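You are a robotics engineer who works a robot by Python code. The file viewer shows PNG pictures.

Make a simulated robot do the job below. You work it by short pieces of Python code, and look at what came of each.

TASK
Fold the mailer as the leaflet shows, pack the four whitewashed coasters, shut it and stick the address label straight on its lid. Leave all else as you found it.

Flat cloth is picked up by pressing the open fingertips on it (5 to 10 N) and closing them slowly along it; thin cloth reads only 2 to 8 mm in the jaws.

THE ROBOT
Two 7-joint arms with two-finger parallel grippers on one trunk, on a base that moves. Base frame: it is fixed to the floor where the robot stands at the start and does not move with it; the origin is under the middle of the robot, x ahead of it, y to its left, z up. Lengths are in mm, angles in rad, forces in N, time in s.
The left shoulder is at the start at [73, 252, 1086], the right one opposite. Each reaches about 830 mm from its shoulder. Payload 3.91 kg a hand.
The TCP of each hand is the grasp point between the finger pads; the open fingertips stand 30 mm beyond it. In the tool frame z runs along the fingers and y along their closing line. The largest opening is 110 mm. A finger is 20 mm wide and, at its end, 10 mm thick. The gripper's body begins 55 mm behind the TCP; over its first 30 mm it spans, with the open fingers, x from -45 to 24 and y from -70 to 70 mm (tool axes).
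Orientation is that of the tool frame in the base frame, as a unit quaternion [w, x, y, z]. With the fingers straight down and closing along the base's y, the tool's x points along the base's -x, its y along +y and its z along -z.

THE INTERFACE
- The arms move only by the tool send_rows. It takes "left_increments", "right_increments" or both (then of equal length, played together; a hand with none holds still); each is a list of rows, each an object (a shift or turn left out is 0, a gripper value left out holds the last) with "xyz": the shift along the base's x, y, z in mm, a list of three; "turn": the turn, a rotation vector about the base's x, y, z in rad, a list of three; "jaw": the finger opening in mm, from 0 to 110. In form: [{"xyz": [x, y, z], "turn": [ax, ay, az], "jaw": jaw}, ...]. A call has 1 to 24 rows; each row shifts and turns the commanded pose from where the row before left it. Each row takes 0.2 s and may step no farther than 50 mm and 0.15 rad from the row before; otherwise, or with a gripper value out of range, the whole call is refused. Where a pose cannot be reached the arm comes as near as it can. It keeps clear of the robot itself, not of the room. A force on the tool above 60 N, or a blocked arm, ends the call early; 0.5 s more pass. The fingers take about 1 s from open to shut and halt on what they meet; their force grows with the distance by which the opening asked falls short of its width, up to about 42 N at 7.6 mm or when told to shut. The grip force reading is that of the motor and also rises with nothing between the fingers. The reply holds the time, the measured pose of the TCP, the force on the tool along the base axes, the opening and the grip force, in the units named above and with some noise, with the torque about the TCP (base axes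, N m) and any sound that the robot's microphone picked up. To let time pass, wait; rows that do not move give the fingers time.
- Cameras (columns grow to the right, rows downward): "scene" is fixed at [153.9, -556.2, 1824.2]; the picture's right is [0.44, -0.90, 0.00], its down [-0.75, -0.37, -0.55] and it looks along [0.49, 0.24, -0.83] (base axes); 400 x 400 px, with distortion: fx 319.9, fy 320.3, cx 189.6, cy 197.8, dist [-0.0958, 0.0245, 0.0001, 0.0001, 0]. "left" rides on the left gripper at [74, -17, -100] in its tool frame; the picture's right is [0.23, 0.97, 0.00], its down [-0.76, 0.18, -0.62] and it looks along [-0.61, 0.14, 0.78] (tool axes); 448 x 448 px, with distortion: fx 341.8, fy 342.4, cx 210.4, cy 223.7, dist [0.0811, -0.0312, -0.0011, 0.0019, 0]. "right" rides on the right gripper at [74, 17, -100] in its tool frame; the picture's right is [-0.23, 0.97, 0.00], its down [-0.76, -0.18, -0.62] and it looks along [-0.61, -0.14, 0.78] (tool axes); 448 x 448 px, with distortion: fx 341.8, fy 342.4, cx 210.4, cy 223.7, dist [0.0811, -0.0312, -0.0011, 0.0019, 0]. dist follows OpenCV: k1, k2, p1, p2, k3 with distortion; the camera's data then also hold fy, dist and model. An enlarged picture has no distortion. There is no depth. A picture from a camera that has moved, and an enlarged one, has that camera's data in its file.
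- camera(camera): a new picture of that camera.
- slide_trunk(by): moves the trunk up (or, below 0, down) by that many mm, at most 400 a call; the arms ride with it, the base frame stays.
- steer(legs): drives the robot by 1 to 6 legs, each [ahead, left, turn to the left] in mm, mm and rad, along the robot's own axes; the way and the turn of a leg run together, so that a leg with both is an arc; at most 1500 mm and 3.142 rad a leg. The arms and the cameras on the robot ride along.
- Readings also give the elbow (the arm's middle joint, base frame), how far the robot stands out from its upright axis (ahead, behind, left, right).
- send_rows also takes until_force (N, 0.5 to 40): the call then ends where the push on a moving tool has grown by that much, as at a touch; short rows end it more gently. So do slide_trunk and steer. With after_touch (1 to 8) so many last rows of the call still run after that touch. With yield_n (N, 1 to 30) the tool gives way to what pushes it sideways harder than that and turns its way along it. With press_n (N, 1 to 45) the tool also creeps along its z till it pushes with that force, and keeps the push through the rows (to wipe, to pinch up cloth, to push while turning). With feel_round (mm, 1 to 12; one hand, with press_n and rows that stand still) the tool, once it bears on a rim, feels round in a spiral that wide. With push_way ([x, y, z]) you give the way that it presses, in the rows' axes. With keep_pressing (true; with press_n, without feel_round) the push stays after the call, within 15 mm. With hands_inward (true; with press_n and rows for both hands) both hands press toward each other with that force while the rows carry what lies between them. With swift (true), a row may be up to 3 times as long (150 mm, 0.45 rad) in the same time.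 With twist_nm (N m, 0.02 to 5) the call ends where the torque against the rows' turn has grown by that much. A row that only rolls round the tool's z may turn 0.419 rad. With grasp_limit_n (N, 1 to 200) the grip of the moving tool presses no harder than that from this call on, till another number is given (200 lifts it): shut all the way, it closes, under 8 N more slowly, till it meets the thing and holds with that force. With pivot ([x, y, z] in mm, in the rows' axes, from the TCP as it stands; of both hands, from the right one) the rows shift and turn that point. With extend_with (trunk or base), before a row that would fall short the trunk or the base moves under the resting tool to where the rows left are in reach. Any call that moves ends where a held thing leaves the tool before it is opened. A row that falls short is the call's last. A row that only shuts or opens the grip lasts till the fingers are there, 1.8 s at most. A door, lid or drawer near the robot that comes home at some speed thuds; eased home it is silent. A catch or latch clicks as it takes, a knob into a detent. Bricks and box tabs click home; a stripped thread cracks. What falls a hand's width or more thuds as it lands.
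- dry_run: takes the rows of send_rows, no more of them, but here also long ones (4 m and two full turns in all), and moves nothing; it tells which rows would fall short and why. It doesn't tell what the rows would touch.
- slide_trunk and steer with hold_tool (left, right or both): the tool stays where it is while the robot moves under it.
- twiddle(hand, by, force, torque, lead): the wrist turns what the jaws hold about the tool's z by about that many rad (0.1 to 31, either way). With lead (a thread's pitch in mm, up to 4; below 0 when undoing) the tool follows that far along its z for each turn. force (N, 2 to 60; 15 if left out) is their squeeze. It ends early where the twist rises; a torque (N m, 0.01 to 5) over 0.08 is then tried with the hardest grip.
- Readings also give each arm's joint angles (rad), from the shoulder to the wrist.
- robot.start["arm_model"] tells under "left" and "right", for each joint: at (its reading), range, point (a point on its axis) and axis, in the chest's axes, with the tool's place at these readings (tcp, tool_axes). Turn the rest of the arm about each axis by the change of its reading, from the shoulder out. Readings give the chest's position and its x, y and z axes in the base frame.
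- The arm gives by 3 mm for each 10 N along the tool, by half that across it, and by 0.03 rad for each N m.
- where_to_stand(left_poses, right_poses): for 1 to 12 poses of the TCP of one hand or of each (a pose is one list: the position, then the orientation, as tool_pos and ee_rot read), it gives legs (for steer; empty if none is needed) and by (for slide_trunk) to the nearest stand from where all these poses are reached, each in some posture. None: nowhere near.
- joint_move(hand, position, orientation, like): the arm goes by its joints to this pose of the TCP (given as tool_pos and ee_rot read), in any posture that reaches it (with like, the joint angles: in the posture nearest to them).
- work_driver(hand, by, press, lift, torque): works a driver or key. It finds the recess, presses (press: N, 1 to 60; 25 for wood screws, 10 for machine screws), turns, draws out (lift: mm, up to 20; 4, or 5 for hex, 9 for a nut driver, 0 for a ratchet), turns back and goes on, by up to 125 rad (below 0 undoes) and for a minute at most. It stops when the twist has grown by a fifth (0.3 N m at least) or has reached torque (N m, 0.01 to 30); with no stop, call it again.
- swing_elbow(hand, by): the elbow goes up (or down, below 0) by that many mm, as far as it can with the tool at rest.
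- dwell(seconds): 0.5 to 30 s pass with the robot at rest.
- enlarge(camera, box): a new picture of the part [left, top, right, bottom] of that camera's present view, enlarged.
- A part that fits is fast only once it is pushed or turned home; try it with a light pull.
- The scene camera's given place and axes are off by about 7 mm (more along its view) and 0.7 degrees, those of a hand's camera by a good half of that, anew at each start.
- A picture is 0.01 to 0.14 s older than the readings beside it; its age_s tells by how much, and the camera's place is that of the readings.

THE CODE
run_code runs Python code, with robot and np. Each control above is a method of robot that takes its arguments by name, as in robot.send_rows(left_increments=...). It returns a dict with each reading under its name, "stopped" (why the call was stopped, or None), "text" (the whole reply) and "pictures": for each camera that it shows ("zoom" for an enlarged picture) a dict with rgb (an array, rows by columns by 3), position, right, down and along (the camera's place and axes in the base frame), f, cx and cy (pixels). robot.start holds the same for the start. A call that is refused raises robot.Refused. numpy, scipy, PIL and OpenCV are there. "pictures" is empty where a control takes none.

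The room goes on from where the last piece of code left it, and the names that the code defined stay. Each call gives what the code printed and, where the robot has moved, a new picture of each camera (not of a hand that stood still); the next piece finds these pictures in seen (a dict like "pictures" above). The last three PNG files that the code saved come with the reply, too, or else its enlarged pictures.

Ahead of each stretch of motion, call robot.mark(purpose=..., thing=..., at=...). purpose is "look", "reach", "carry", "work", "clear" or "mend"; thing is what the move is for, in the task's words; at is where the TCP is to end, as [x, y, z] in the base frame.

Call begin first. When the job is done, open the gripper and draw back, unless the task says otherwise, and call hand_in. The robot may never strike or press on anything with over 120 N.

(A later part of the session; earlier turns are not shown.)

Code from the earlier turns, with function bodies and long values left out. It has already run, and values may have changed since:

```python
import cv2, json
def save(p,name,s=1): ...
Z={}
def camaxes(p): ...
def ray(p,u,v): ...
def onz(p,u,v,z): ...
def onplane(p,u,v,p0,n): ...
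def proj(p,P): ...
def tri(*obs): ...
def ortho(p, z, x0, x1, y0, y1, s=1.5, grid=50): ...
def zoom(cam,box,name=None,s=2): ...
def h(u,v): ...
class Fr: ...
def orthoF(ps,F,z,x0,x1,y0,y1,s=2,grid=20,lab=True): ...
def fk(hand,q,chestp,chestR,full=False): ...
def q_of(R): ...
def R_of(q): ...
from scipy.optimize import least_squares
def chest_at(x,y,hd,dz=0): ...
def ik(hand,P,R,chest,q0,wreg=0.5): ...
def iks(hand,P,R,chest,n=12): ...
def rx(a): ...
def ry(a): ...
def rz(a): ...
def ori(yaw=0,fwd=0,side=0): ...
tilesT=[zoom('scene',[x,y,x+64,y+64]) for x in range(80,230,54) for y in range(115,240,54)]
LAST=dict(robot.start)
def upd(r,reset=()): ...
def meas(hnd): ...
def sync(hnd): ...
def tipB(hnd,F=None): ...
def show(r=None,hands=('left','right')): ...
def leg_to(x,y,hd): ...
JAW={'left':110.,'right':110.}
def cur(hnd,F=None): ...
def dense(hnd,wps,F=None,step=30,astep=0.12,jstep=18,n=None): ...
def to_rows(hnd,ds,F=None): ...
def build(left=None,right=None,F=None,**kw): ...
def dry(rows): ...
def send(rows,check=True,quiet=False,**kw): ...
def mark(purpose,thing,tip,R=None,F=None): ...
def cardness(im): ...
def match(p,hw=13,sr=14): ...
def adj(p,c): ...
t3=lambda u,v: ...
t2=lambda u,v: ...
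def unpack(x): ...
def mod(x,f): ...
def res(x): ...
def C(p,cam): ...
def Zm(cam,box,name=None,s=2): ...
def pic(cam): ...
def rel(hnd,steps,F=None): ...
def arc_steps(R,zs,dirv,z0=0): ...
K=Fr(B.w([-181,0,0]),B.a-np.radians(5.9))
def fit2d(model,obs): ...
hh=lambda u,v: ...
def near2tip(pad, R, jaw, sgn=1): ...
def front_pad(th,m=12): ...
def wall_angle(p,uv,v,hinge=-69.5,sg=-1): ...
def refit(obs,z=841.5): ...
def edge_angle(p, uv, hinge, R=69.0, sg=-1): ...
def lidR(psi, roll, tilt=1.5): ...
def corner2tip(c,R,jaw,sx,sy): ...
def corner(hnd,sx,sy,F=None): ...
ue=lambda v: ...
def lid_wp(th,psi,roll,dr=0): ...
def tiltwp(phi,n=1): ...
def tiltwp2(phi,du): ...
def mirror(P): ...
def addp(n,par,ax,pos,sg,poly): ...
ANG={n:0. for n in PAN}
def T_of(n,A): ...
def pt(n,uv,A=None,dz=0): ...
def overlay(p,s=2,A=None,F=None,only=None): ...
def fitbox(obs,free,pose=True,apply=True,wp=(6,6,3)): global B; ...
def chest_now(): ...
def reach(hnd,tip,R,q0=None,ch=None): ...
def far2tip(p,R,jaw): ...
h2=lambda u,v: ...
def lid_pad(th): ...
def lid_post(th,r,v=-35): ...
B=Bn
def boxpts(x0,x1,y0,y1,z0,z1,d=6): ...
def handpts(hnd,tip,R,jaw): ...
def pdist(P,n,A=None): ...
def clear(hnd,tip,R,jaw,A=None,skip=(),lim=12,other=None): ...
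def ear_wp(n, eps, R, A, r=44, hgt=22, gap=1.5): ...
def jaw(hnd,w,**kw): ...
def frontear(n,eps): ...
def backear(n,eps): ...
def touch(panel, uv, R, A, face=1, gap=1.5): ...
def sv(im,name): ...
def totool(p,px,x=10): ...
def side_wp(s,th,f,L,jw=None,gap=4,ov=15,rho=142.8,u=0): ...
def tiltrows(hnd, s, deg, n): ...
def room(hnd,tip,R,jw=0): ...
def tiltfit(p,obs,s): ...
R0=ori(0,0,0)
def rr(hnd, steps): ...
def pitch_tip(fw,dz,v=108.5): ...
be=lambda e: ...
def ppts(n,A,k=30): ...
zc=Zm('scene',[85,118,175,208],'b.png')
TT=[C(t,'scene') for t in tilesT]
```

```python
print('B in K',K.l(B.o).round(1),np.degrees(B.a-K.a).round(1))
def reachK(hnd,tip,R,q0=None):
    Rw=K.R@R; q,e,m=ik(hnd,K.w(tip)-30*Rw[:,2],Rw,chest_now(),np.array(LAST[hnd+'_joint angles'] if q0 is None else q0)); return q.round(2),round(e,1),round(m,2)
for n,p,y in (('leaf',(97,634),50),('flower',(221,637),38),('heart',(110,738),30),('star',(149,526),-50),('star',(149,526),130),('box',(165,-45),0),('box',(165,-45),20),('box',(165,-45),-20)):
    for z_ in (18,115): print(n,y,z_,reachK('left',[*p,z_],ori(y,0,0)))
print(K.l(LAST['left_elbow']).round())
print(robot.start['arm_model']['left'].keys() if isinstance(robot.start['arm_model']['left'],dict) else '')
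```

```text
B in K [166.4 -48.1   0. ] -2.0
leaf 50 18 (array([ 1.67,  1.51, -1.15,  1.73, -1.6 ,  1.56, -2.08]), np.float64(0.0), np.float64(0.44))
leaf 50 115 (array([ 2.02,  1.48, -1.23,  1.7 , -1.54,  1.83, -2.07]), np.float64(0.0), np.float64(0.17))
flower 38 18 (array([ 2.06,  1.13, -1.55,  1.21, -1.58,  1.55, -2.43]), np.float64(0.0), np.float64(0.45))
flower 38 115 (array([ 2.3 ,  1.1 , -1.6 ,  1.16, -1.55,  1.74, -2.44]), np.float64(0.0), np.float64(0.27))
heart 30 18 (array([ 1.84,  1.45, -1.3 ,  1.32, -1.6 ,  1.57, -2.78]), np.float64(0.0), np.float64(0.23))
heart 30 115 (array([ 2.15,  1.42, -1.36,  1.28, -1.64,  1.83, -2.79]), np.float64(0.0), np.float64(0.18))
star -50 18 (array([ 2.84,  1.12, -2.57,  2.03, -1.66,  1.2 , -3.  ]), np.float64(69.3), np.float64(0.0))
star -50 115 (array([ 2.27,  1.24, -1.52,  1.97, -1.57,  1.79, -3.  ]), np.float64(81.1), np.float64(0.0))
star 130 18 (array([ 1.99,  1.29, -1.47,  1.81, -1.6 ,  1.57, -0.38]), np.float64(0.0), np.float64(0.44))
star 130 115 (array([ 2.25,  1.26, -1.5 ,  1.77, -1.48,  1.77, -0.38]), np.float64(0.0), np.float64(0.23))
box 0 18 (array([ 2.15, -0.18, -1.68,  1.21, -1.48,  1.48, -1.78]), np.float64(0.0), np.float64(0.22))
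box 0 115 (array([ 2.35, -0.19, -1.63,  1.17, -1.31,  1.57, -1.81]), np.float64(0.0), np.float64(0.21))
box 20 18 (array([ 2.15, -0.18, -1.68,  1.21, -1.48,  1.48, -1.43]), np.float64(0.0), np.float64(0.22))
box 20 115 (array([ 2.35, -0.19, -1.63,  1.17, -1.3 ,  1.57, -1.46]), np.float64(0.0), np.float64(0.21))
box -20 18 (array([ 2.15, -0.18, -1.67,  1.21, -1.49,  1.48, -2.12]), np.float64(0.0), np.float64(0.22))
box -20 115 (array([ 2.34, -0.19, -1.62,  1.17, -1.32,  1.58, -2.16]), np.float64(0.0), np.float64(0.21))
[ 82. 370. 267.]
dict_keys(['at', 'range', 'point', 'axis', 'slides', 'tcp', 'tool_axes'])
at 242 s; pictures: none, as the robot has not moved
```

```python
mark('clear','mailer side walls',[-25,-190,125],ori(0,10,28))
r=upd(robot.send_rows(left_increments=[{'jaw':30}],right_increments=[{'jaw':30}])); JAW.update(left=30,right=30); show(r)
def toK(tip,R): return K.l(B.w(tip)),K.R.T@B.R@R
WL=[(*toK([-3,110,62],ori(0,16,0)),30,1),(*toK([-10,114,95],ori(3,13,0)),30,1),([150,150,120],ori(12,8,0),48,3),([135,330,128],ori(28,2,0),80,5),([115,520,122],ori(43,0,0),108,5),([100,620,102],ori(49,0,0),108,3),([97,634,90],ori(50,0,0),108,1)]
WR=[(*toK([0,-112,62],R0),30,1),(*toK([-2,-115,95],ori(0,2,4)),30,1),(*toK([-25,-190,125],ori(0,10,28)),30,4)]
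rows=build(left=WL,right=WR,F=K); rows['left'][0]['xyz'][2]+=4; rows['right'][0]['xyz'][2]+=5
print(dry(rows))
mark('reach','whitewashed coaster (leaf)',[97,634,90],ori(50,0,0),F=K)
r=send(rows)
pL=pic('left'); pR=pic('right'); sv(overlay(pR),'b.png')
```

```text
stopped: None ["left joints allow a turn about the tool's z of: [1.396, -4.887]", "right joints allow a turn about the tool's z of: [1.745, -4.014]"]
  left tip [  7.5 109.4  27.7] z [ 0.29 -0.   -0.96] y [-0.  1. -0.] F [0.1 0.3 0. ] jaw 29.5 g 0.0 q [ 2.16  0.18 -1.67  1.78 -1.83  1.46 -1.58]
  right tip [   1.5 -112.3   27.8] z [ 0.  0. -1.] y [0. 1. 0.] F [-0.3  0.4  0.9] jaw 30.3 g 0.1 q [ 2.09  0.93 -1.56  1.98  1.56 -1.57  1.11]
(19, 'every row is in reach')
stopped: None ["left joints allow a turn about the tool's z of: [0.873, -5.061]", "right joints allow a turn about the tool's z of: [2.269, -3.665]"]
  left tip [-91.5 681.4  91. ] z [ 0. -0. -1.] y [-0.78  0.62 -0.  ] F [ 0.1 -0.6  0.5] jaw 108.1 g 0.1 q [ 2.12  1.5  -1.41  1.71 -1.55  1.74 -2.09]
  right tip [ -28.8 -190.4  123.2] z [ 0.17  0.46 -0.87] y [0.   0.88 0.47] F [-0.2  0.2 -0.7] jaw 30.3 g 0.1 q [ 2.06  1.46 -1.31  2.09  1.93 -1.31  0.73]
at 249 s; pictures: scene, right, left, b.png
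```

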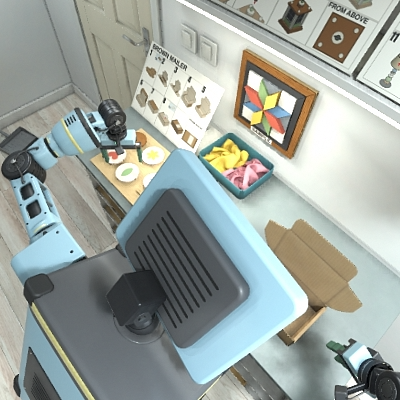

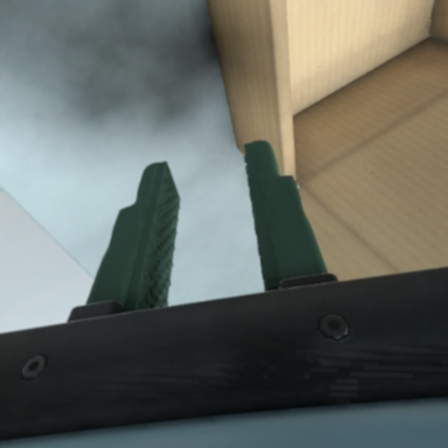

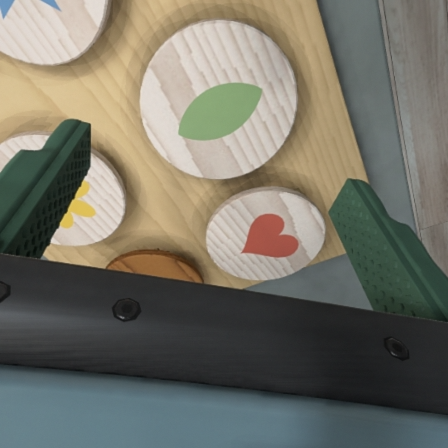

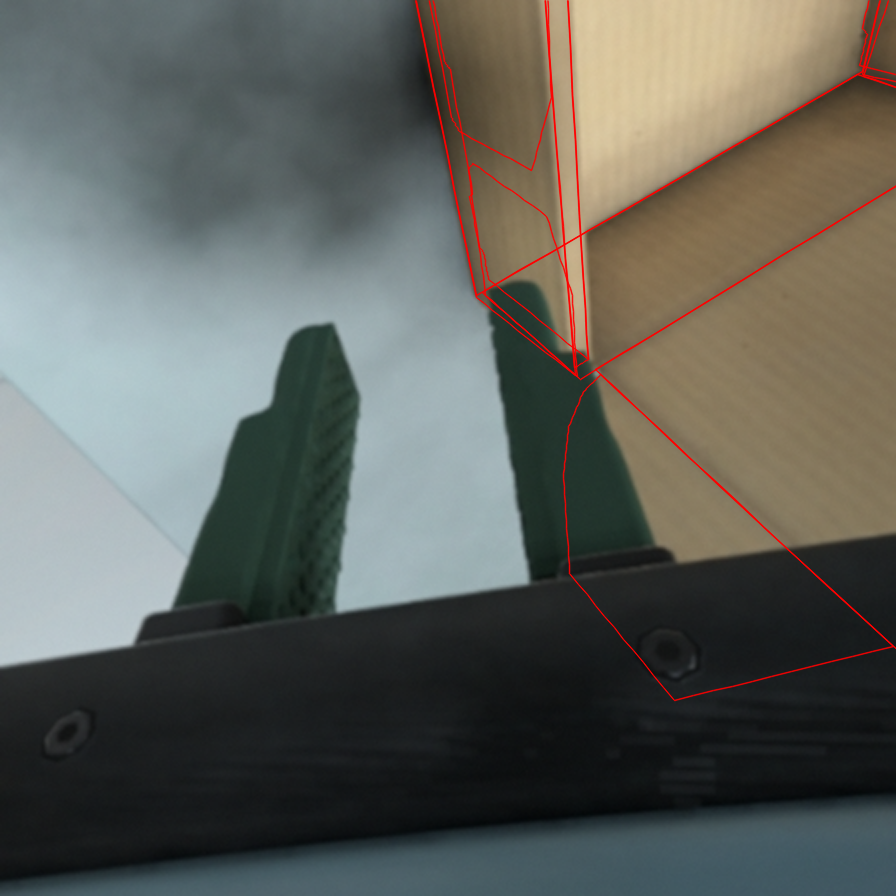

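```python
za=Zm('left',[130,10,310,190],'a.png'); zb=Zm('left',[190,160,340,310],'b.png'); zd=Zm('left',[0,0,140,140],'c.png')
```

```text
at 249 s; pictures: a.png, b.png, c.png
```

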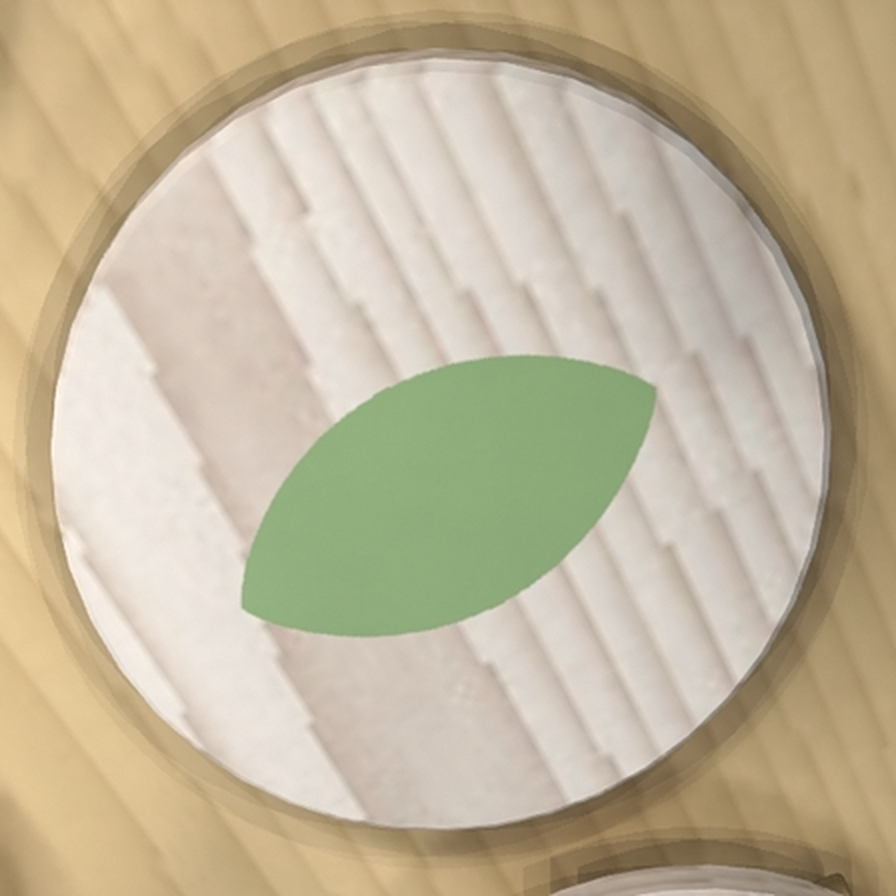

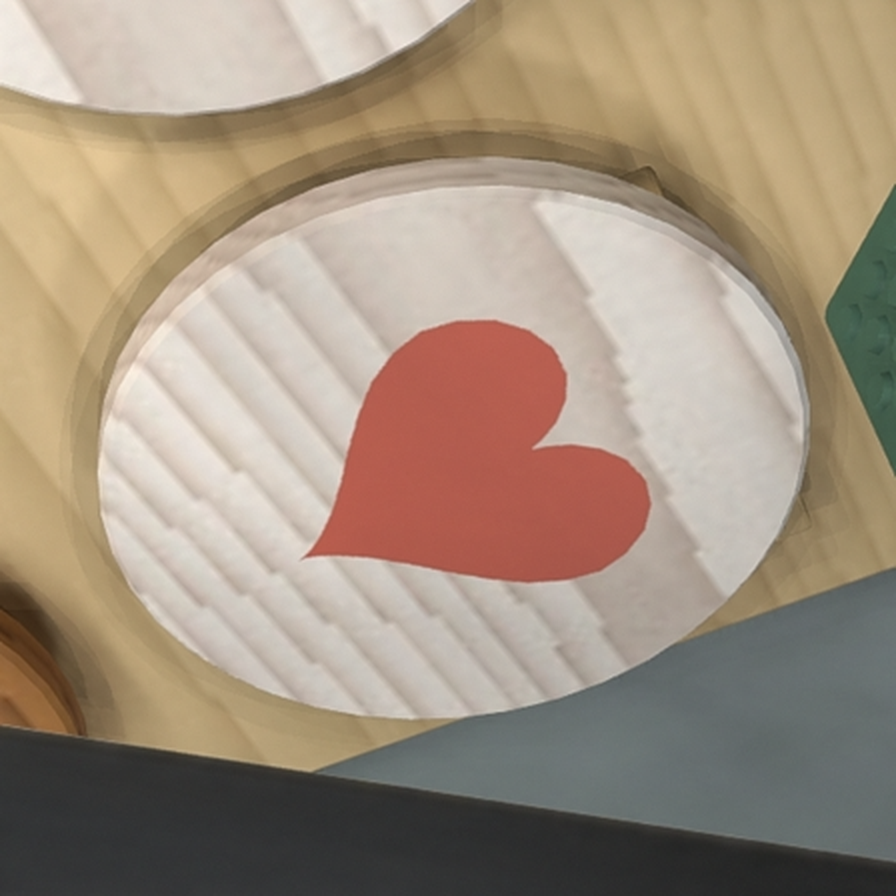

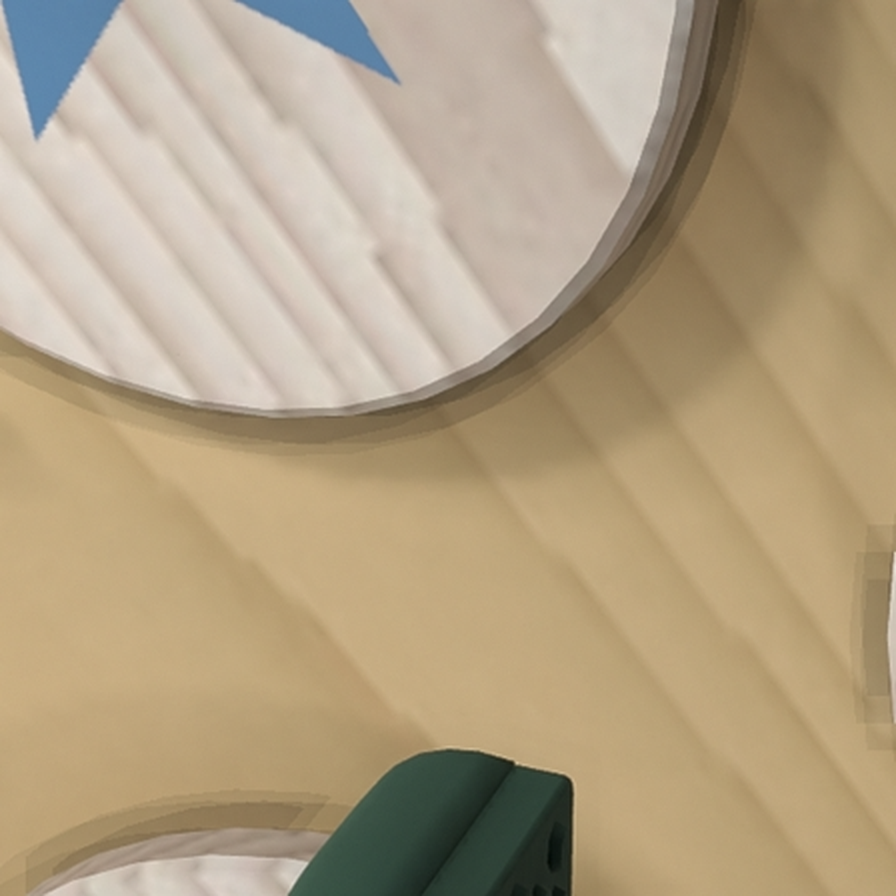

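```python
for nm,a,b in (('leaf back',(za,*hh(242,607)),(zc,*hh(431,449))),('leaf front',(za,*hh(656,388)),(zc,*hh(328,514))),('heart tip',(zb,*hh(302,559)),(zc,*hh(304,301))),('heart notch',(zb,*hh(533,449)),(zc,*hh(247,343)))):
    X,e=tri(a,b); print(nm,K.l(X).round(1),e)
lab=C(Z['lab'],'scene')
for nm,a,b in (('star front',(zd,*hh(401,85)),(lab,88,65)),('star left',(zd,*hh(35,141)),(lab,93,22)),('star left2',(zd,*hh(35,141)),(lab,134,9))):
    X,e=tri(a,b); print(nm,K.l(X).round(1),e)
def circ(p,pts,z):
    P=np.array([K.l(onz(p,*hh(*q),840+z)) for q in pts])[:,:2]
    s=least_squares(lambda x:np.hypot(*(P-x[:2]).T)-x[2],[*P.mean(0),45]); return s.x.round(1),np.abs(s.fun).max().round(1)
for z_ in (20,25,30):
    print(z_,'leaf',circ(za,[(52,450),(440,58),(829,440),(450,828),(170,720),(730,690),(200,148),(700,145)],z_),circ(zc,[(276,490),(390,404),(486,472),(370,567),(310,430),(455,422)],z_),
      'heart',circ(zb,[(100,490),(500,186),(809,420),(420,717),(240,262),(700,240),(200,655),(690,638)],z_))
```

```text
leaf back [125.8 635.4  27.5] [0.1, 0.1]
leaf front [ 72.2 634.3  28. ] [0.6, 0.6]
heart tip [147.4 780.9 -15.9] [0.1, 0.1]
heart notch [102.1 747.8  16.4] [0.5, 0.5]
star front [148.2 557.2 -11.4] [10.2, 10.2]
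star left [151.7 549.   40.9] [11.0, 11.0]
star left2 [173.2 548.7  21.5] [0.8, 0.8]
20 leaf (array([100.1, 636.8,  45.5]), np.float64(0.4)) (array([100.7, 639.6,  45.1]), np.float64(0.5)) heart (array([112.5, 744.5,  45.7]), np.float64(0.6))
25 leaf (array([ 99.3, 635. ,  44.3]), np.float64(0.4)) (array([ 99.1, 635.8,  44.9]), np.float64(0.5)) heart (array([111.4, 740. ,  44.6]), np.float64(0.6))
30 leaf (array([ 98.6, 633.2,  43.2]), np.float64(0.4)) (array([ 97.5, 632. ,  44.7]), np.float64(0.5)) heart (array([110.4, 735.5,  43.4]), np.float64(0.5))
at 249 s; pictures: none, as the robot has not moved
```

```python
def drop(p,top,bot,z):
    P=onz(p,*hh(*top),840+z); o,d=ray(p,*hh(*bot)); t=(P-o)[:2]@d[:2]/(d[:2]@d[:2]); return (P[2]-(o+t*d)[2]).round(1)
print('thick',drop(zb,(490,189),(482,157),26))
# board: left front corner in scene zoom, and its left edge in both cameras
for z_ in (6,8,10,12,14):
    print(z_,K.l(onz(zb,*hh(600,672),840+z_)).round(1),K.l(onz(zc,*hh(200,282),840+z_)).round(1),'| front edge',K.l(onz(pL,340,80,840+z_)).round(1),K.l(onz(zc,*hh(180,512),840+z_)).round(1))
X,e=tri((zb,*hh(648,166)),(zc,*hh(233,418)));print('rail corner',K.l(X).round(1),e)
save(zoom('scene',[100,140,150,190],'x.png',2),'a.png')
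```

```text
thick 6.6
6 [109.9 803.2   6. ] [109.6 803.1   6. ] | front edge [ 30.6 658.5   6. ] [ 29.9 694.8   6. ]
8 [109.6 801.    8. ] [108.9 801.3   8. ] | front edge [ 31.  657.6   8. ] [ 29.4 693.2   8. ]
10 [109.2 798.8  10. ] [108.3 799.5  10. ] | front edge [ 31.4 656.7  10. ] [ 28.9 691.5  10. ]
12 [108.8 796.6  12. ] [107.6 797.7  12. ] | front edge [ 31.7 655.9  12. ] [ 28.4 689.9  12. ]
14 [108.4 794.3  14. ] [107.  795.8  14. ] | front edge [ 32.1 655.   14. ] [ 27.9 688.3  14. ]
rail corner [ 74.4 715.3  14.3] [1.7, 1.7]
at 249 s; pictures: x.png, a.png
```

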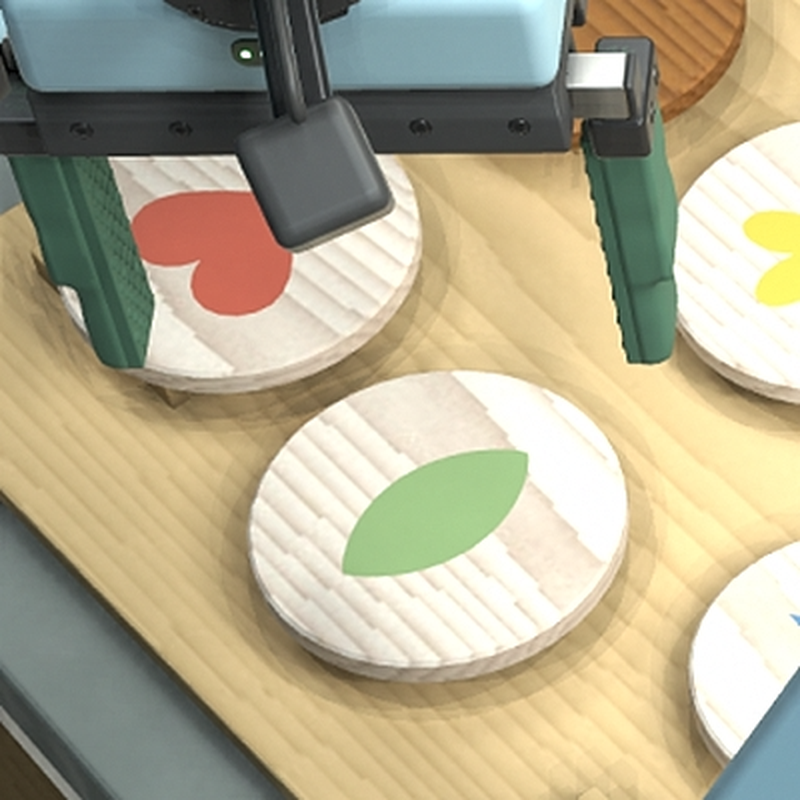

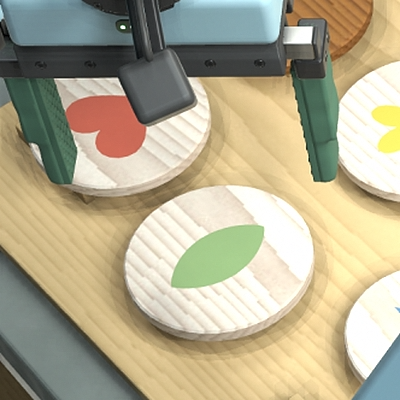

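```python
Rg=ori(50,0,0)
mark('reach','whitewashed coaster (leaf)',[99,634.5,17],Rg,F=K)
r=send(build(left=[([99,634.5,58],Rg,104,1),([99,634.5,32],Rg,None,1),([99,634.5,20],Rg,None,1),([99,634.5,16.5],Rg,None,1)],F=K),quiet=True)
print(cur('left',K)[0].round(1),LAST['left_contact_force'])
r=jaw('left',80,grasp_limit_n=22); show(r,('left',)); print(cur('left',K)[0].round(1))
```

```text
[ 96.2 631.   15.9] [0.2, -1.1, 0.8]
stopped: None ["left joints allow a turn about the tool's z of: [0.873, -5.061]"]
  left tip [-94.2 676.7  15.8] z [-0.   -0.01 -1.  ] y [-0.79  0.61 -0.  ] F [-0.8 -1.1  0.5] jaw 88.7 g 20.2 q [ 1.97  1.52 -1.48  1.74 -1.58  1.53 -2.07]
[ 96.3 631.5  15.8]
at 251 s; pictures: scene, left
```

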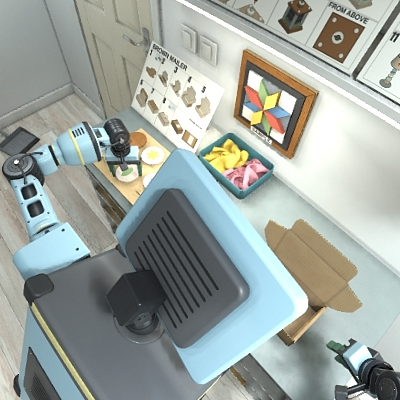

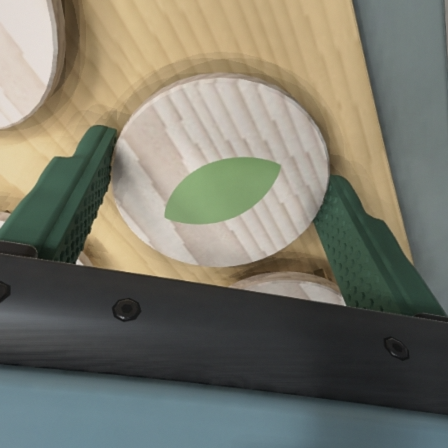

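```python
pL=pic('left')
cc,e=circ(pL,[(2*111,2*172),(2*220,2*77),(2*328,2*168),(2*222,2*266),(2*145,2*103),(2*298,2*103),(2*145,2*240),(2*296,2*238)],26.5); print(cc,e)
def carry(c,ztop,yaw_end,zrest,lift=None):
    tip,R,j=cur('left',K); off=R.T@(np.array([c[0],c[1],ztop])-tip); print('coaster top centre in tool frame from tip',off.round(1))
    y0=np.degrees(np.arctan2(-R[0,1],R[1,1])); y0=y0+360 if y0<-90 else y0
    Re=K.R.T@B.R@ori(yaw_end,0,0); dest=K.l(B.w([STACK[0],STACK[1],0]))-Re@np.array([off[0],off[1],0])
    Y=lambda t:ori(y0+(yaw_end-2-y0)*t,0,0)
    a=tip[:2]; b=dest[:2]; L=np.linalg.norm(b-a); P=lambda s,z:[*(a+(b-a)*s/L),z]
    W=lift or [(P(0,tip[2]+14),Y(0),None,1),(P(4,tip[2]+48),Y(0),None,1),(P(28,tip[2]+80),Y(.04),None,1),(P(68,112),Y(.1),None,1)]
    n=int(np.ceil(max((L-68-40)/43,abs(yaw_end-y0)*.85/8)))
    W+=[(P(L-40,112),Y(.95),None,n),(P(L-10,100),Re,None,1),(P(L,74),Re,None,1),(P(L,(74+zrest+9)/2-4),Re,None,1),(P(L,zrest+9),Re,None,1)]
    return W,dest,Re
STACK=[8,0]
W,dest,Re=carry(cc,26.5,10,3)
rows=build(left=W,F=K); print(len(rows['left']),max(np.linalg.norm(x['xyz']) for x in rows['left']))
mark('carry','whitewashed coaster (leaf)',[dest[0],dest[1],3],Re,F=K)
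r=send(rows)
pL=pic('left'); sv(overlay(pL),'a.png')
```

```text
[ 98.4 631.4  43.8] 0.6
coaster top centre in tool frame from tip [ -1.2  -1.7 -10.7]
22 43.155715229851076
stopped: None ["left joints allow a turn about the tool's z of: [1.222, -4.712]"]
  left tip [4.  3.7 7.6] z [ 0.01  0.   -1.  ] y [-0.17  0.98  0.  ] F [ 0.7 -0.2  0.7] jaw 88.1 g 20.6 q [ 2.03 -0.19 -1.56  1.18 -1.64  1.57 -1.66]
at 256 s; pictures: scene, left, a.png
```

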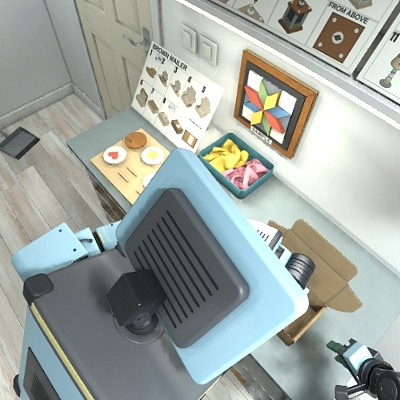

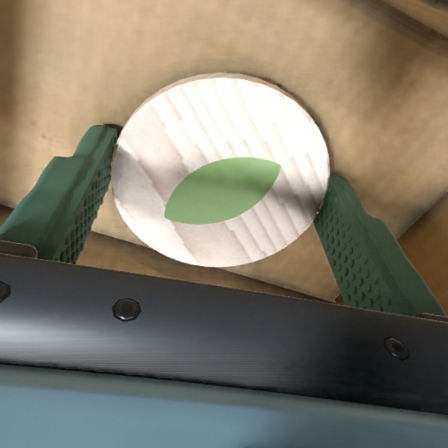

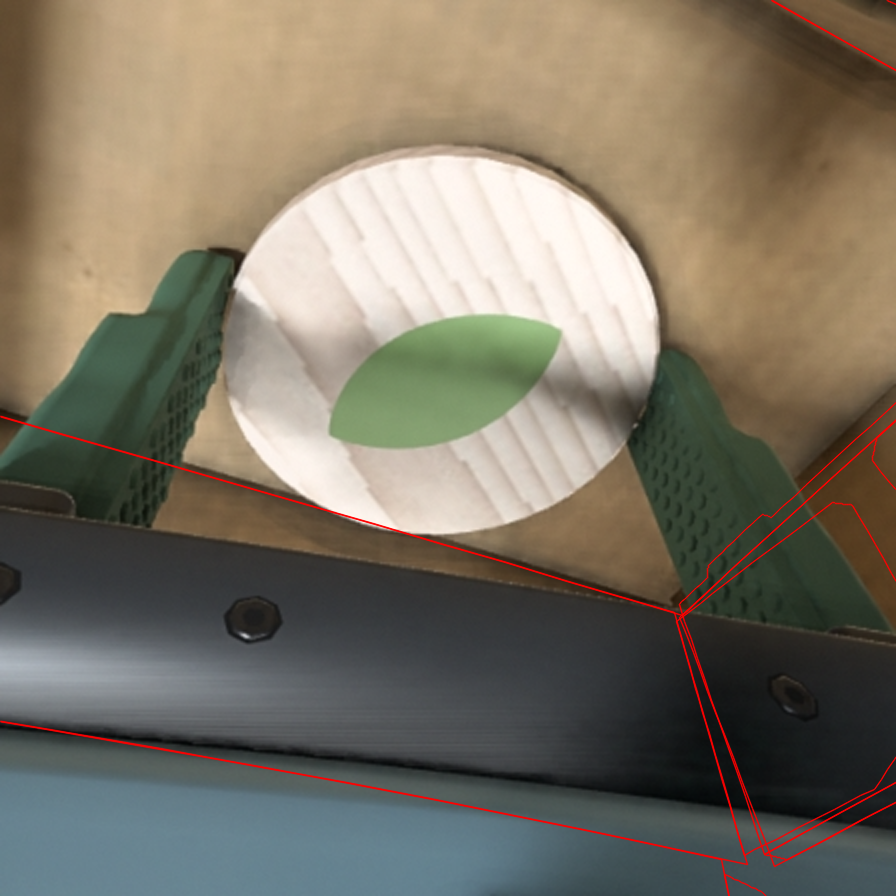

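```python
def setdown(n=3,step=2.5):
    r=send(rel('left',[[0,0,-step]]*n),until_force=2,quiet=True); print(r['stopped'],cur('left')[0].round(1),LAST['left_contact_force'])
    return r
r=setdown()
def leave_to(c,yaw,name,zh=62,jw=104):
    tip,R,j=cur('left',K); y0=np.degrees(np.arctan2(-R[0,1],R[1,1]))
    Y=lambda t:ori(y0+(yaw-y0)*t,0,0); a=tip[:2]; b=np.array(c[:2],float); L=np.linalg.norm(b-a); P=lambda s,z:[*(a+(b-a)*s/L),z]
    n=int(np.ceil(max((L-50-55)/44,abs(yaw-y0)*.9/8)))
    W=[(P(0,max(tip[2]+25,40)),Y(0),None,1),(P(0,76),Y(0),None,1),(P(14,100),Y(0),None,1),(P(50,112),Y(.05),jw,1),(P(L-55,112),Y(.95),None,n),(P(L-16,96),Y(1),None,1),(P(L,zh),Y(1),None,1)]
    mark('reach',name,[b[0],b[1],zh],Y(1),F=K)
    return build(left=W,F=K)
mark('clear','whitewashed coaster (leaf)',cur('left')[0]+[0,0,70])
r=jaw('left',100); show(r,('left',))
pA=pic('left'); sv(overlay(pA),'a.png')
rows=leave_to((222,638),38,'whitewashed coaster (flower)'); print(dry(rows))
r=send(rows); pL=pic('left')
```

```text
None [5.8 3.3 3.1] [-1.4, 0.6, 0.3]
stopped: None ["left joints allow a turn about the tool's z of: [1.222, -4.712]"]
  left tip [5.8 3.4 3.1] z [ 0.01 -0.   -1.  ] y [-0.17  0.98 -0.  ] F [0.4 0.6 0.1] jaw 100.4 g 0.1 q [ 2.03 -0.19 -1.57  1.18 -1.65  1.56 -1.66]
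(20, 'every row is in reach')
stopped: None ["left joints allow a turn about the tool's z of: [0.524, -5.411]"]
  left tip [ 34.  687.6  63.6] z [-0.01  0.   -1.  ] y [-0.64  0.77  0.01] F [-0.3  0.1 -0.2] jaw 104.4 g 0.0 q [ 2.06  1.1  -1.37  1.18 -1.65  1.72 -2.44]
at 262 s; pictures: scene, left, a.png
```

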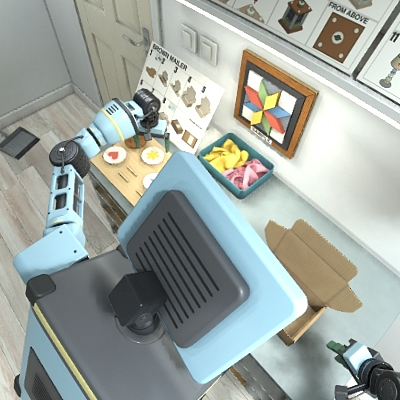

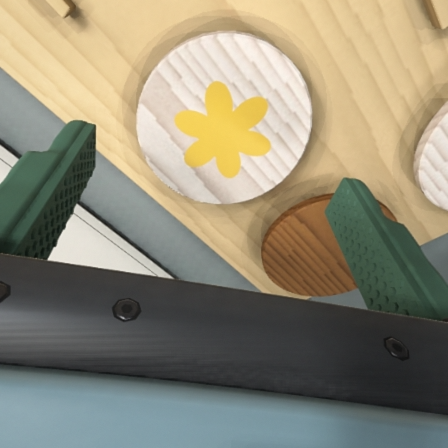

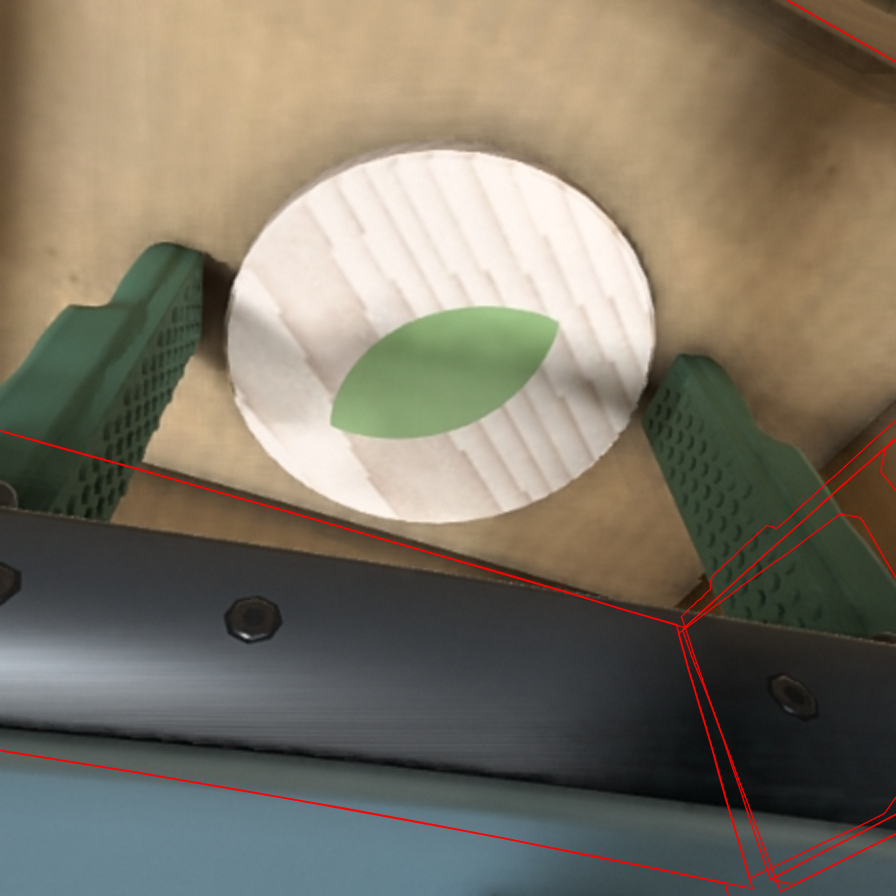

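```python
from scipy.ndimage import map_coordinates, gaussian_filter
from scipy.optimize import minimize
def rimfit(p,c0,ztop,F=K,r=44.3,th=7,name=None):
    im=p['rgb'].astype(float); sat=gaussian_filter((im.max(2)-im.min(2))/(im.max(2)+1),0.8)
    a=np.linspace(0,2*np.pi,72,endpoint=False); D=np.c_[np.cos(a),np.sin(a)]; cam=F.l(p['position'])
    def pts(c,dr):
        P=c+D*r; near=((cam[:2]-P)*D).sum(1)>0
        return proj(p,F.w(np.c_[c+D*(r+dr),np.where(near,ztop-th,ztop-.5)]))
    def sc(c):
        o=pts(c,1.5); i=pts(c,-1.5); return -np.clip(map_coordinates(sat,o.T[::-1],order=1,mode='nearest')-map_coordinates(sat,i.T[::-1],order=1,mode='nearest'),-.2,.25).mean()
    G=[np.array(c0,float)+[x,y] for x in np.arange(-9,9.1,1) for y in np.arange(-9,9.1,1)]; c=min(G,key=sc); s=minimize(sc,c,method='Nelder-Mead',options=dict(initial_simplex=[c,c+[.5,0],c+[0,.5]])); c=s.x
    if name:
        o=cv2.resize(p['rgb'],None,fx=2,fy=2,interpolation=cv2.INTER_CUBIC)
        for q in pts(c,0): cv2.circle(o,tuple(int(x) for x in (q+.5)*2-.5),2,(255,0,0),-1)
        sv(o,name)
    print('rim',c.round(1),round(s.fun,3)); return c
c=rimfit(pL,(222,638),26.5,name='a.png')
print('leaf in box',circ(pA,[(227,330),(445,150),(655,330),(440,522),(290,205),(595,203),(295,472),(590,468)],10.3)[0])
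cs=B.l(K.w([*circ(pA,[(227,330),(445,150),(655,330),(440,522),(290,205),(595,203),(295,472),(590,468)],10.3)[0][:2],0])); print(cs.round(1))
print(cur('left',K)[0].round(1))
```

```text
rim [222.3 637.3] -0.233
leaf in box [175.5 -44.5  44. ]
[8.9 3.9 0. ]
[224.8 637.9  63.6]
at 262 s; pictures: a.png
```

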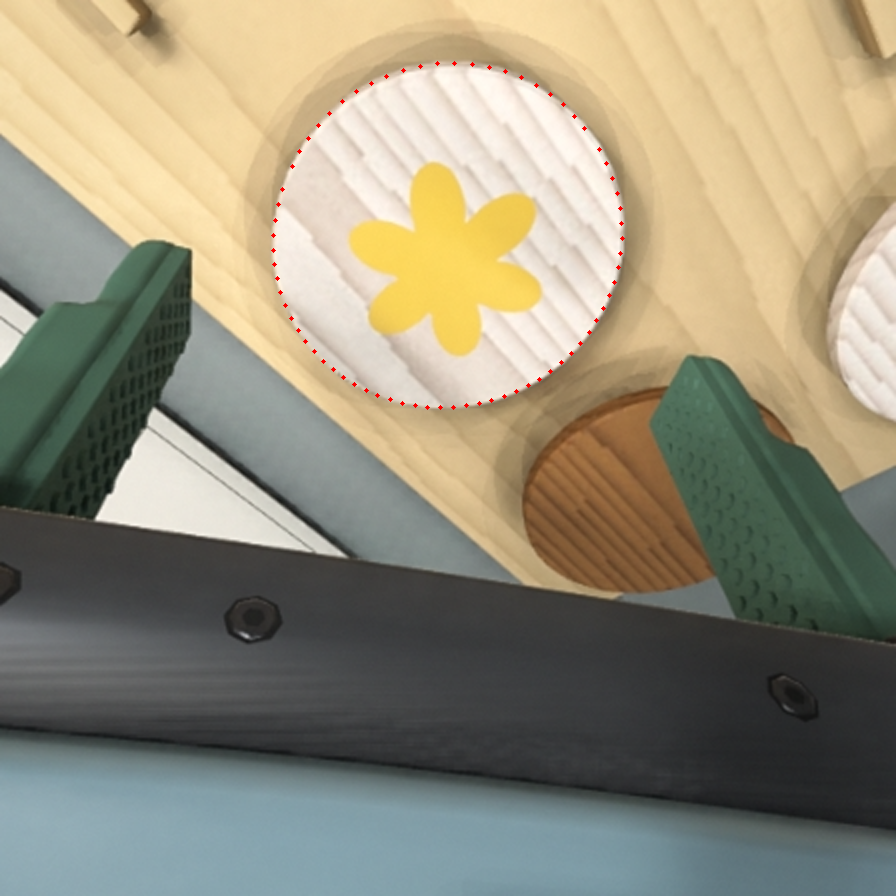

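```python
def grab(c,yaw,name,z=18):
    Rg=ori(yaw,0,0); mark('reach',name,[c[0],c[1],z],Rg,F=K)
    r=send(build(left=[([*c,36],Rg,None,1),([*c,z+3],Rg,None,1),([*c,z],Rg,None,1)],F=K),quiet=True)
    print(cur('left',K)[0].round(1),LAST['left_contact_force'])
    r=jaw('left',80); show(r,('left',)); assert 86<LAST['left_gripper_width']<91 and LAST['left_finger_force']>12
grab(c,38,'whitewashed coaster (flower)')
pL=pic('left'); cc=rimfit(pL,c,26.5,name='a.png')
STACK=[9,2]
tz=cur('left',K)[0][2]; zr=10.3+(tz-19.2)
W,dest,Re=carry(cc,26.5,10,zr+1); rows=build(left=W,F=K); print(len(rows['left']),max(np.linalg.norm(x['xyz']) for x in rows['left']),zr)
mark('carry','whitewashed coaster (flower)',[dest[0],dest[1],zr],Re,F=K)
r=send(rows); pL=pic('left')
```

```text
[221.6 636.   18.9] [0.4, -0.1, -0.7]
stopped: None ["left joints allow a turn about the tool's z of: [0.524, -5.411]"]
  left tip [ 30.9 685.5  18.9] z [ 0. -0. -1.] y [-0.64  0.77 -0.  ] F [ 0.2  0.4 -0.2] jaw 88.6 g 20.9 q [ 1.99  1.13 -1.41  1.21 -1.63  1.6  -2.43]
rim [223.5 635.8] -0.21
coaster top centre in tool frame from tip [-1.4 -1.3 -7.6]
22 42.09057376658104 10.000239829960584
stopped: None ["left joints allow a turn about the tool's z of: [1.222, -4.712]"]
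  left tip [ 6.   1.5 14.6] z [ 0.  0. -1.] y [-0.18  0.98  0.  ] F [ 0.  -0.1  0.2] jaw 88.6 g 20.1 q [ 2.04 -0.2  -1.52  1.17 -1.65  1.6  -1.66]
at 269 s; pictures: scene, left, a.png
```

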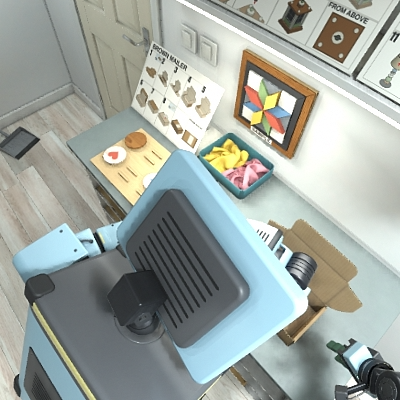

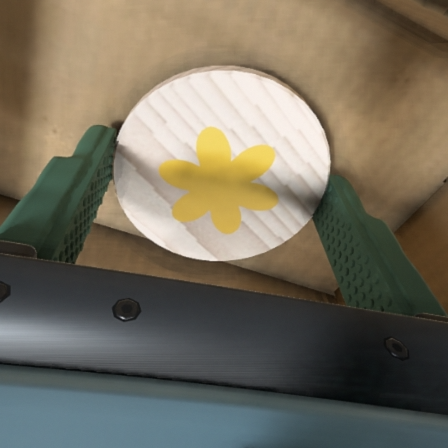

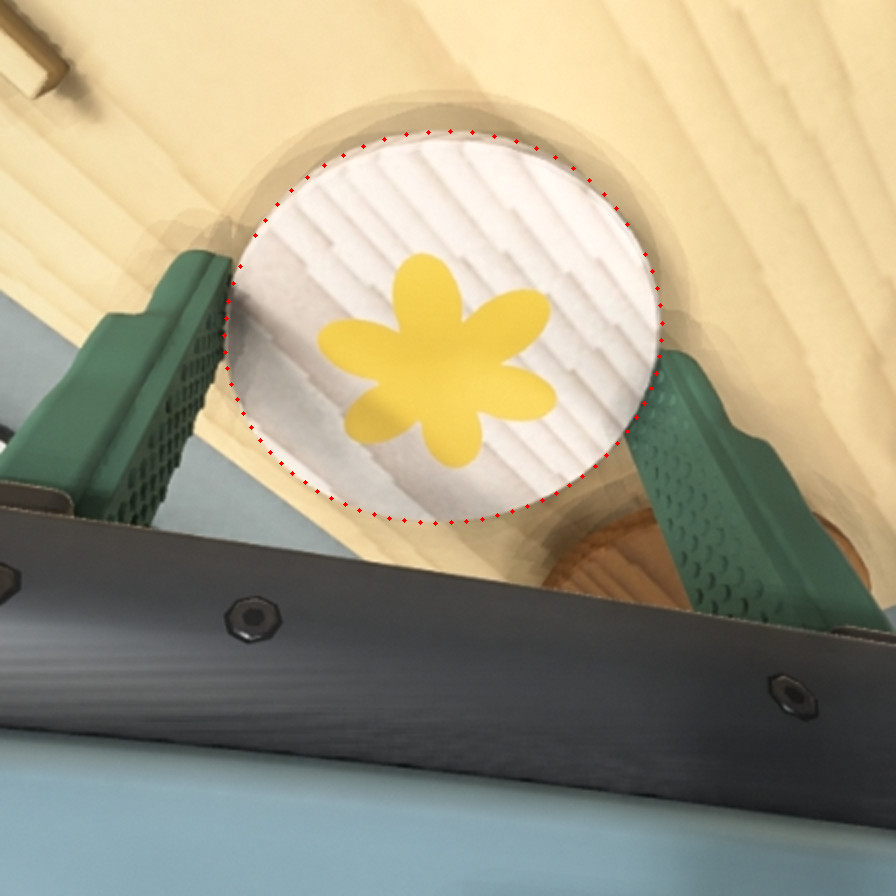

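```python
r=setdown(4,2.5)
mark('clear','whitewashed coaster (flower)',cur('left')[0]+[0,0,70])
r=jaw('left',100); show(r,('left',))
pA=pic('left'); cs=rimfit(pA,(9,2),17.6,F=B,name='b.png')
rows=leave_to((111,739),35,'whitewashed coaster (heart)'); print(dry(rows))
r=send(rows); pL=pic('left'); c=rimfit(pL,(111,739),26.5,name='a.png'); print(cur('left',K)[0].round(1))
```

```text
stopped in row 4 (left hand): the force on the tool changed by as much as was asked; the commanded pose now lies on the row's line, as far along as the tool got [ 6.   3.8 10.3] [-0.3, 0.7, -0.4]
stopped: None ["left joints allow a turn about the tool's z of: [1.222, -4.712]"]
  left tip [ 4.3  2.6 10.4] z [-0.  0. -1.] y [-0.18  0.98  0.  ] F [-0.5 -0.7  0.2] jaw 100.0 g 0.0 q [ 2.03 -0.19 -1.53  1.18 -1.66  1.59 -1.66]
rim [8.3 2.5] -0.229
(22, 'every row is in reach')
stopped: None ["left joints allow a turn about the tool's z of: [0.175, -5.585]"]
  left tip [-83.5 785.1  61.6] z [-0.  0. -1.] y [-0.6  0.8  0. ] F [-0.3 -0.4  0.5] jaw 103.4 g 0.1 q [ 1.96  1.44 -1.32  1.31 -1.62  1.68 -2.7 ]
rim [112.6 738.6] -0.231
[110.8 739.4  61.6]
at 276 s; pictures: scene, left, b.png, a.png
```

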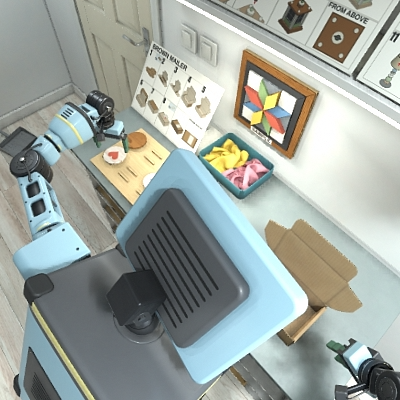

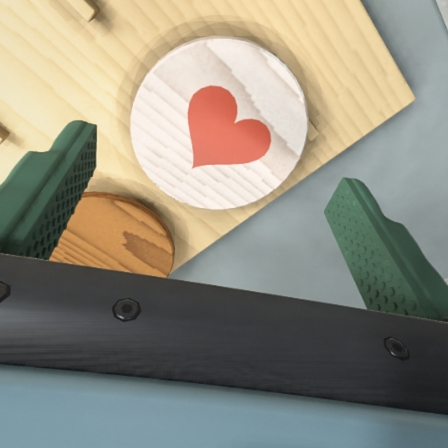

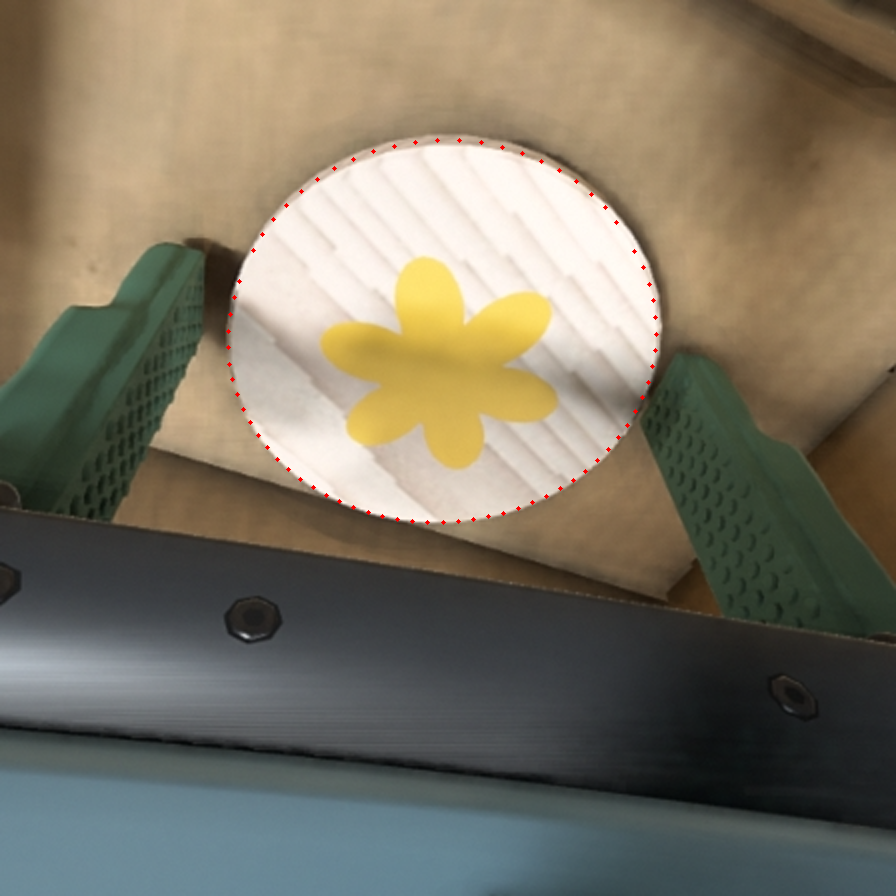

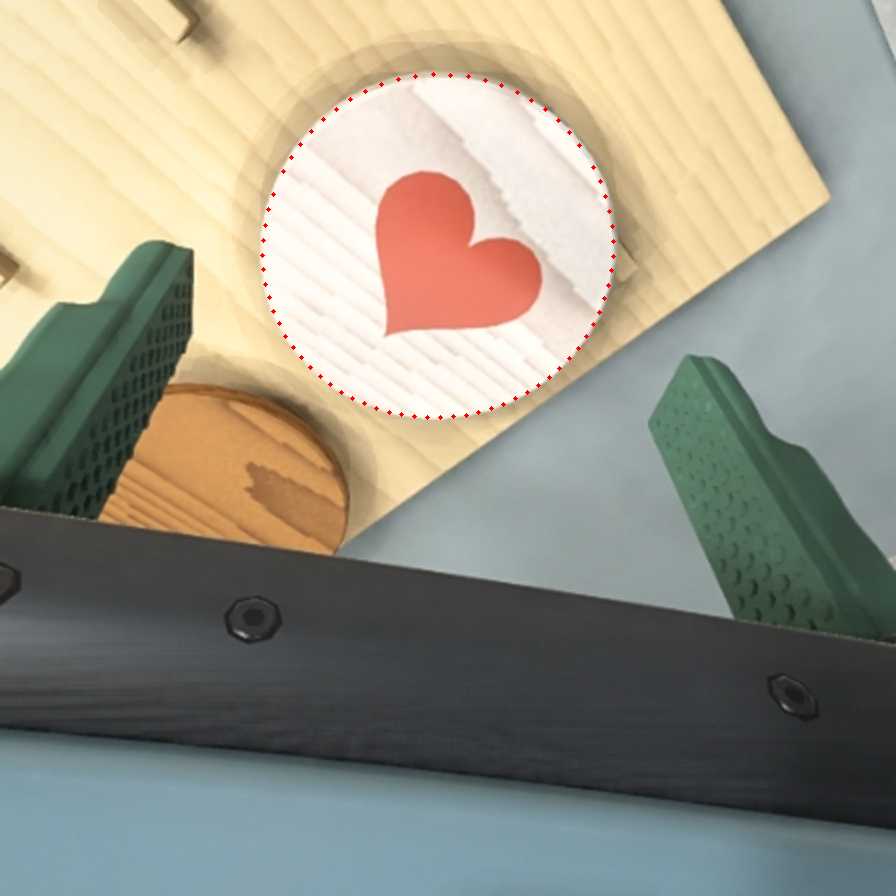

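```python
for px in [(637,266),(622,281),(622,243)]: print(K.l(onz(pL,*hh(*px),840+19)).round(1))
for y in (35,30,27):
    d=np.array([-np.sin(np.radians(y)),np.cos(np.radians(y))]); t=np.array([d[1],-d[0]])
    print(y,[(c+d*r_-10*t).round(1).tolist() for r_ in (44.3,52,62)],reachK('left',[*c,19],ori(y,0,0)))
```

```text
[ 73.7 774.2  19. ]
[ 78.8 775.2  19. ]
[ 73.3 766.1  19. ]
35 [[79.0, 769.2], [74.6, 775.5], [68.9, 783.7]] (array([ 1.85,  1.44, -1.31,  1.3 , -1.6 ,  1.57, -2.7 ]), np.float64(0.0), np.float64(0.31))
30 [[81.8, 772.0], [78.0, 778.7], [73.0, 787.3]] (array([ 1.85,  1.44, -1.31,  1.3 , -1.6 ,  1.57, -2.78]), np.float64(0.0), np.float64(0.22))
27 [[83.6, 773.6], [80.1, 780.4], [75.6, 789.3]] (array([ 1.85,  1.44, -1.31,  1.3 , -1.6 ,  1.57, -2.83]), np.float64(0.0), np.float64(0.17))
at 276 s; pictures: none, as the robot has not moved
```

```python
grab(c,28,'whitewashed coaster (heart)',z=19)
pL=pic('left'); cc=rimfit(pL,c,26.5,name='a.png')
tz=cur('left',K)[0][2]; zr=17.7+(tz-19.0)
W,dest,Re=carry(cc,26.5,10,zr+1); rows=build(left=W,F=K); print(len(rows['left']),max(np.linalg.norm(x['xyz']) for x in rows['left']),zr)
mark('carry','whitewashed coaster (heart)',[dest[0],dest[1],zr],Re,F=K)
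r=send(rows); pL=pic('left')
pS=Zm('scene',[115,160,175,220],'b.png')
```

```text
[113.8 739.5  19.7] [0.2, -0.3, 1.3]
stopped: None ["left joints allow a turn about the tool's z of: [0.175, -5.76]"]
  left tip [-80.7 785.4  19.8] z [ 0.01 -0.   -1.  ] y [-0.5   0.87 -0.  ] F [ 0.5 -0.3  0.9] jaw 88.6 g 20.8 q [ 1.88  1.44 -1.35  1.3  -1.59  1.56 -2.82]
rim [111.4 736.4] -0.222
coaster top centre in tool frame from tip [ 3.5 -1.9 -6.7]
24 42.40156583193597 18.50048006816969
stopped: None ["left joints allow a turn about the tool's z of: [1.222, -4.712]"]
  left tip [12.7  6.4 30.7] z [-0.  0. -1.] y [-0.18  0.98  0.  ] F [-0.   0.1 -0.1] jaw 88.6 g 20.3 q [ 2.07 -0.18 -1.53  1.16 -1.62  1.6  -1.68]
at 283 s; pictures: scene, left, a.png, b.png
```

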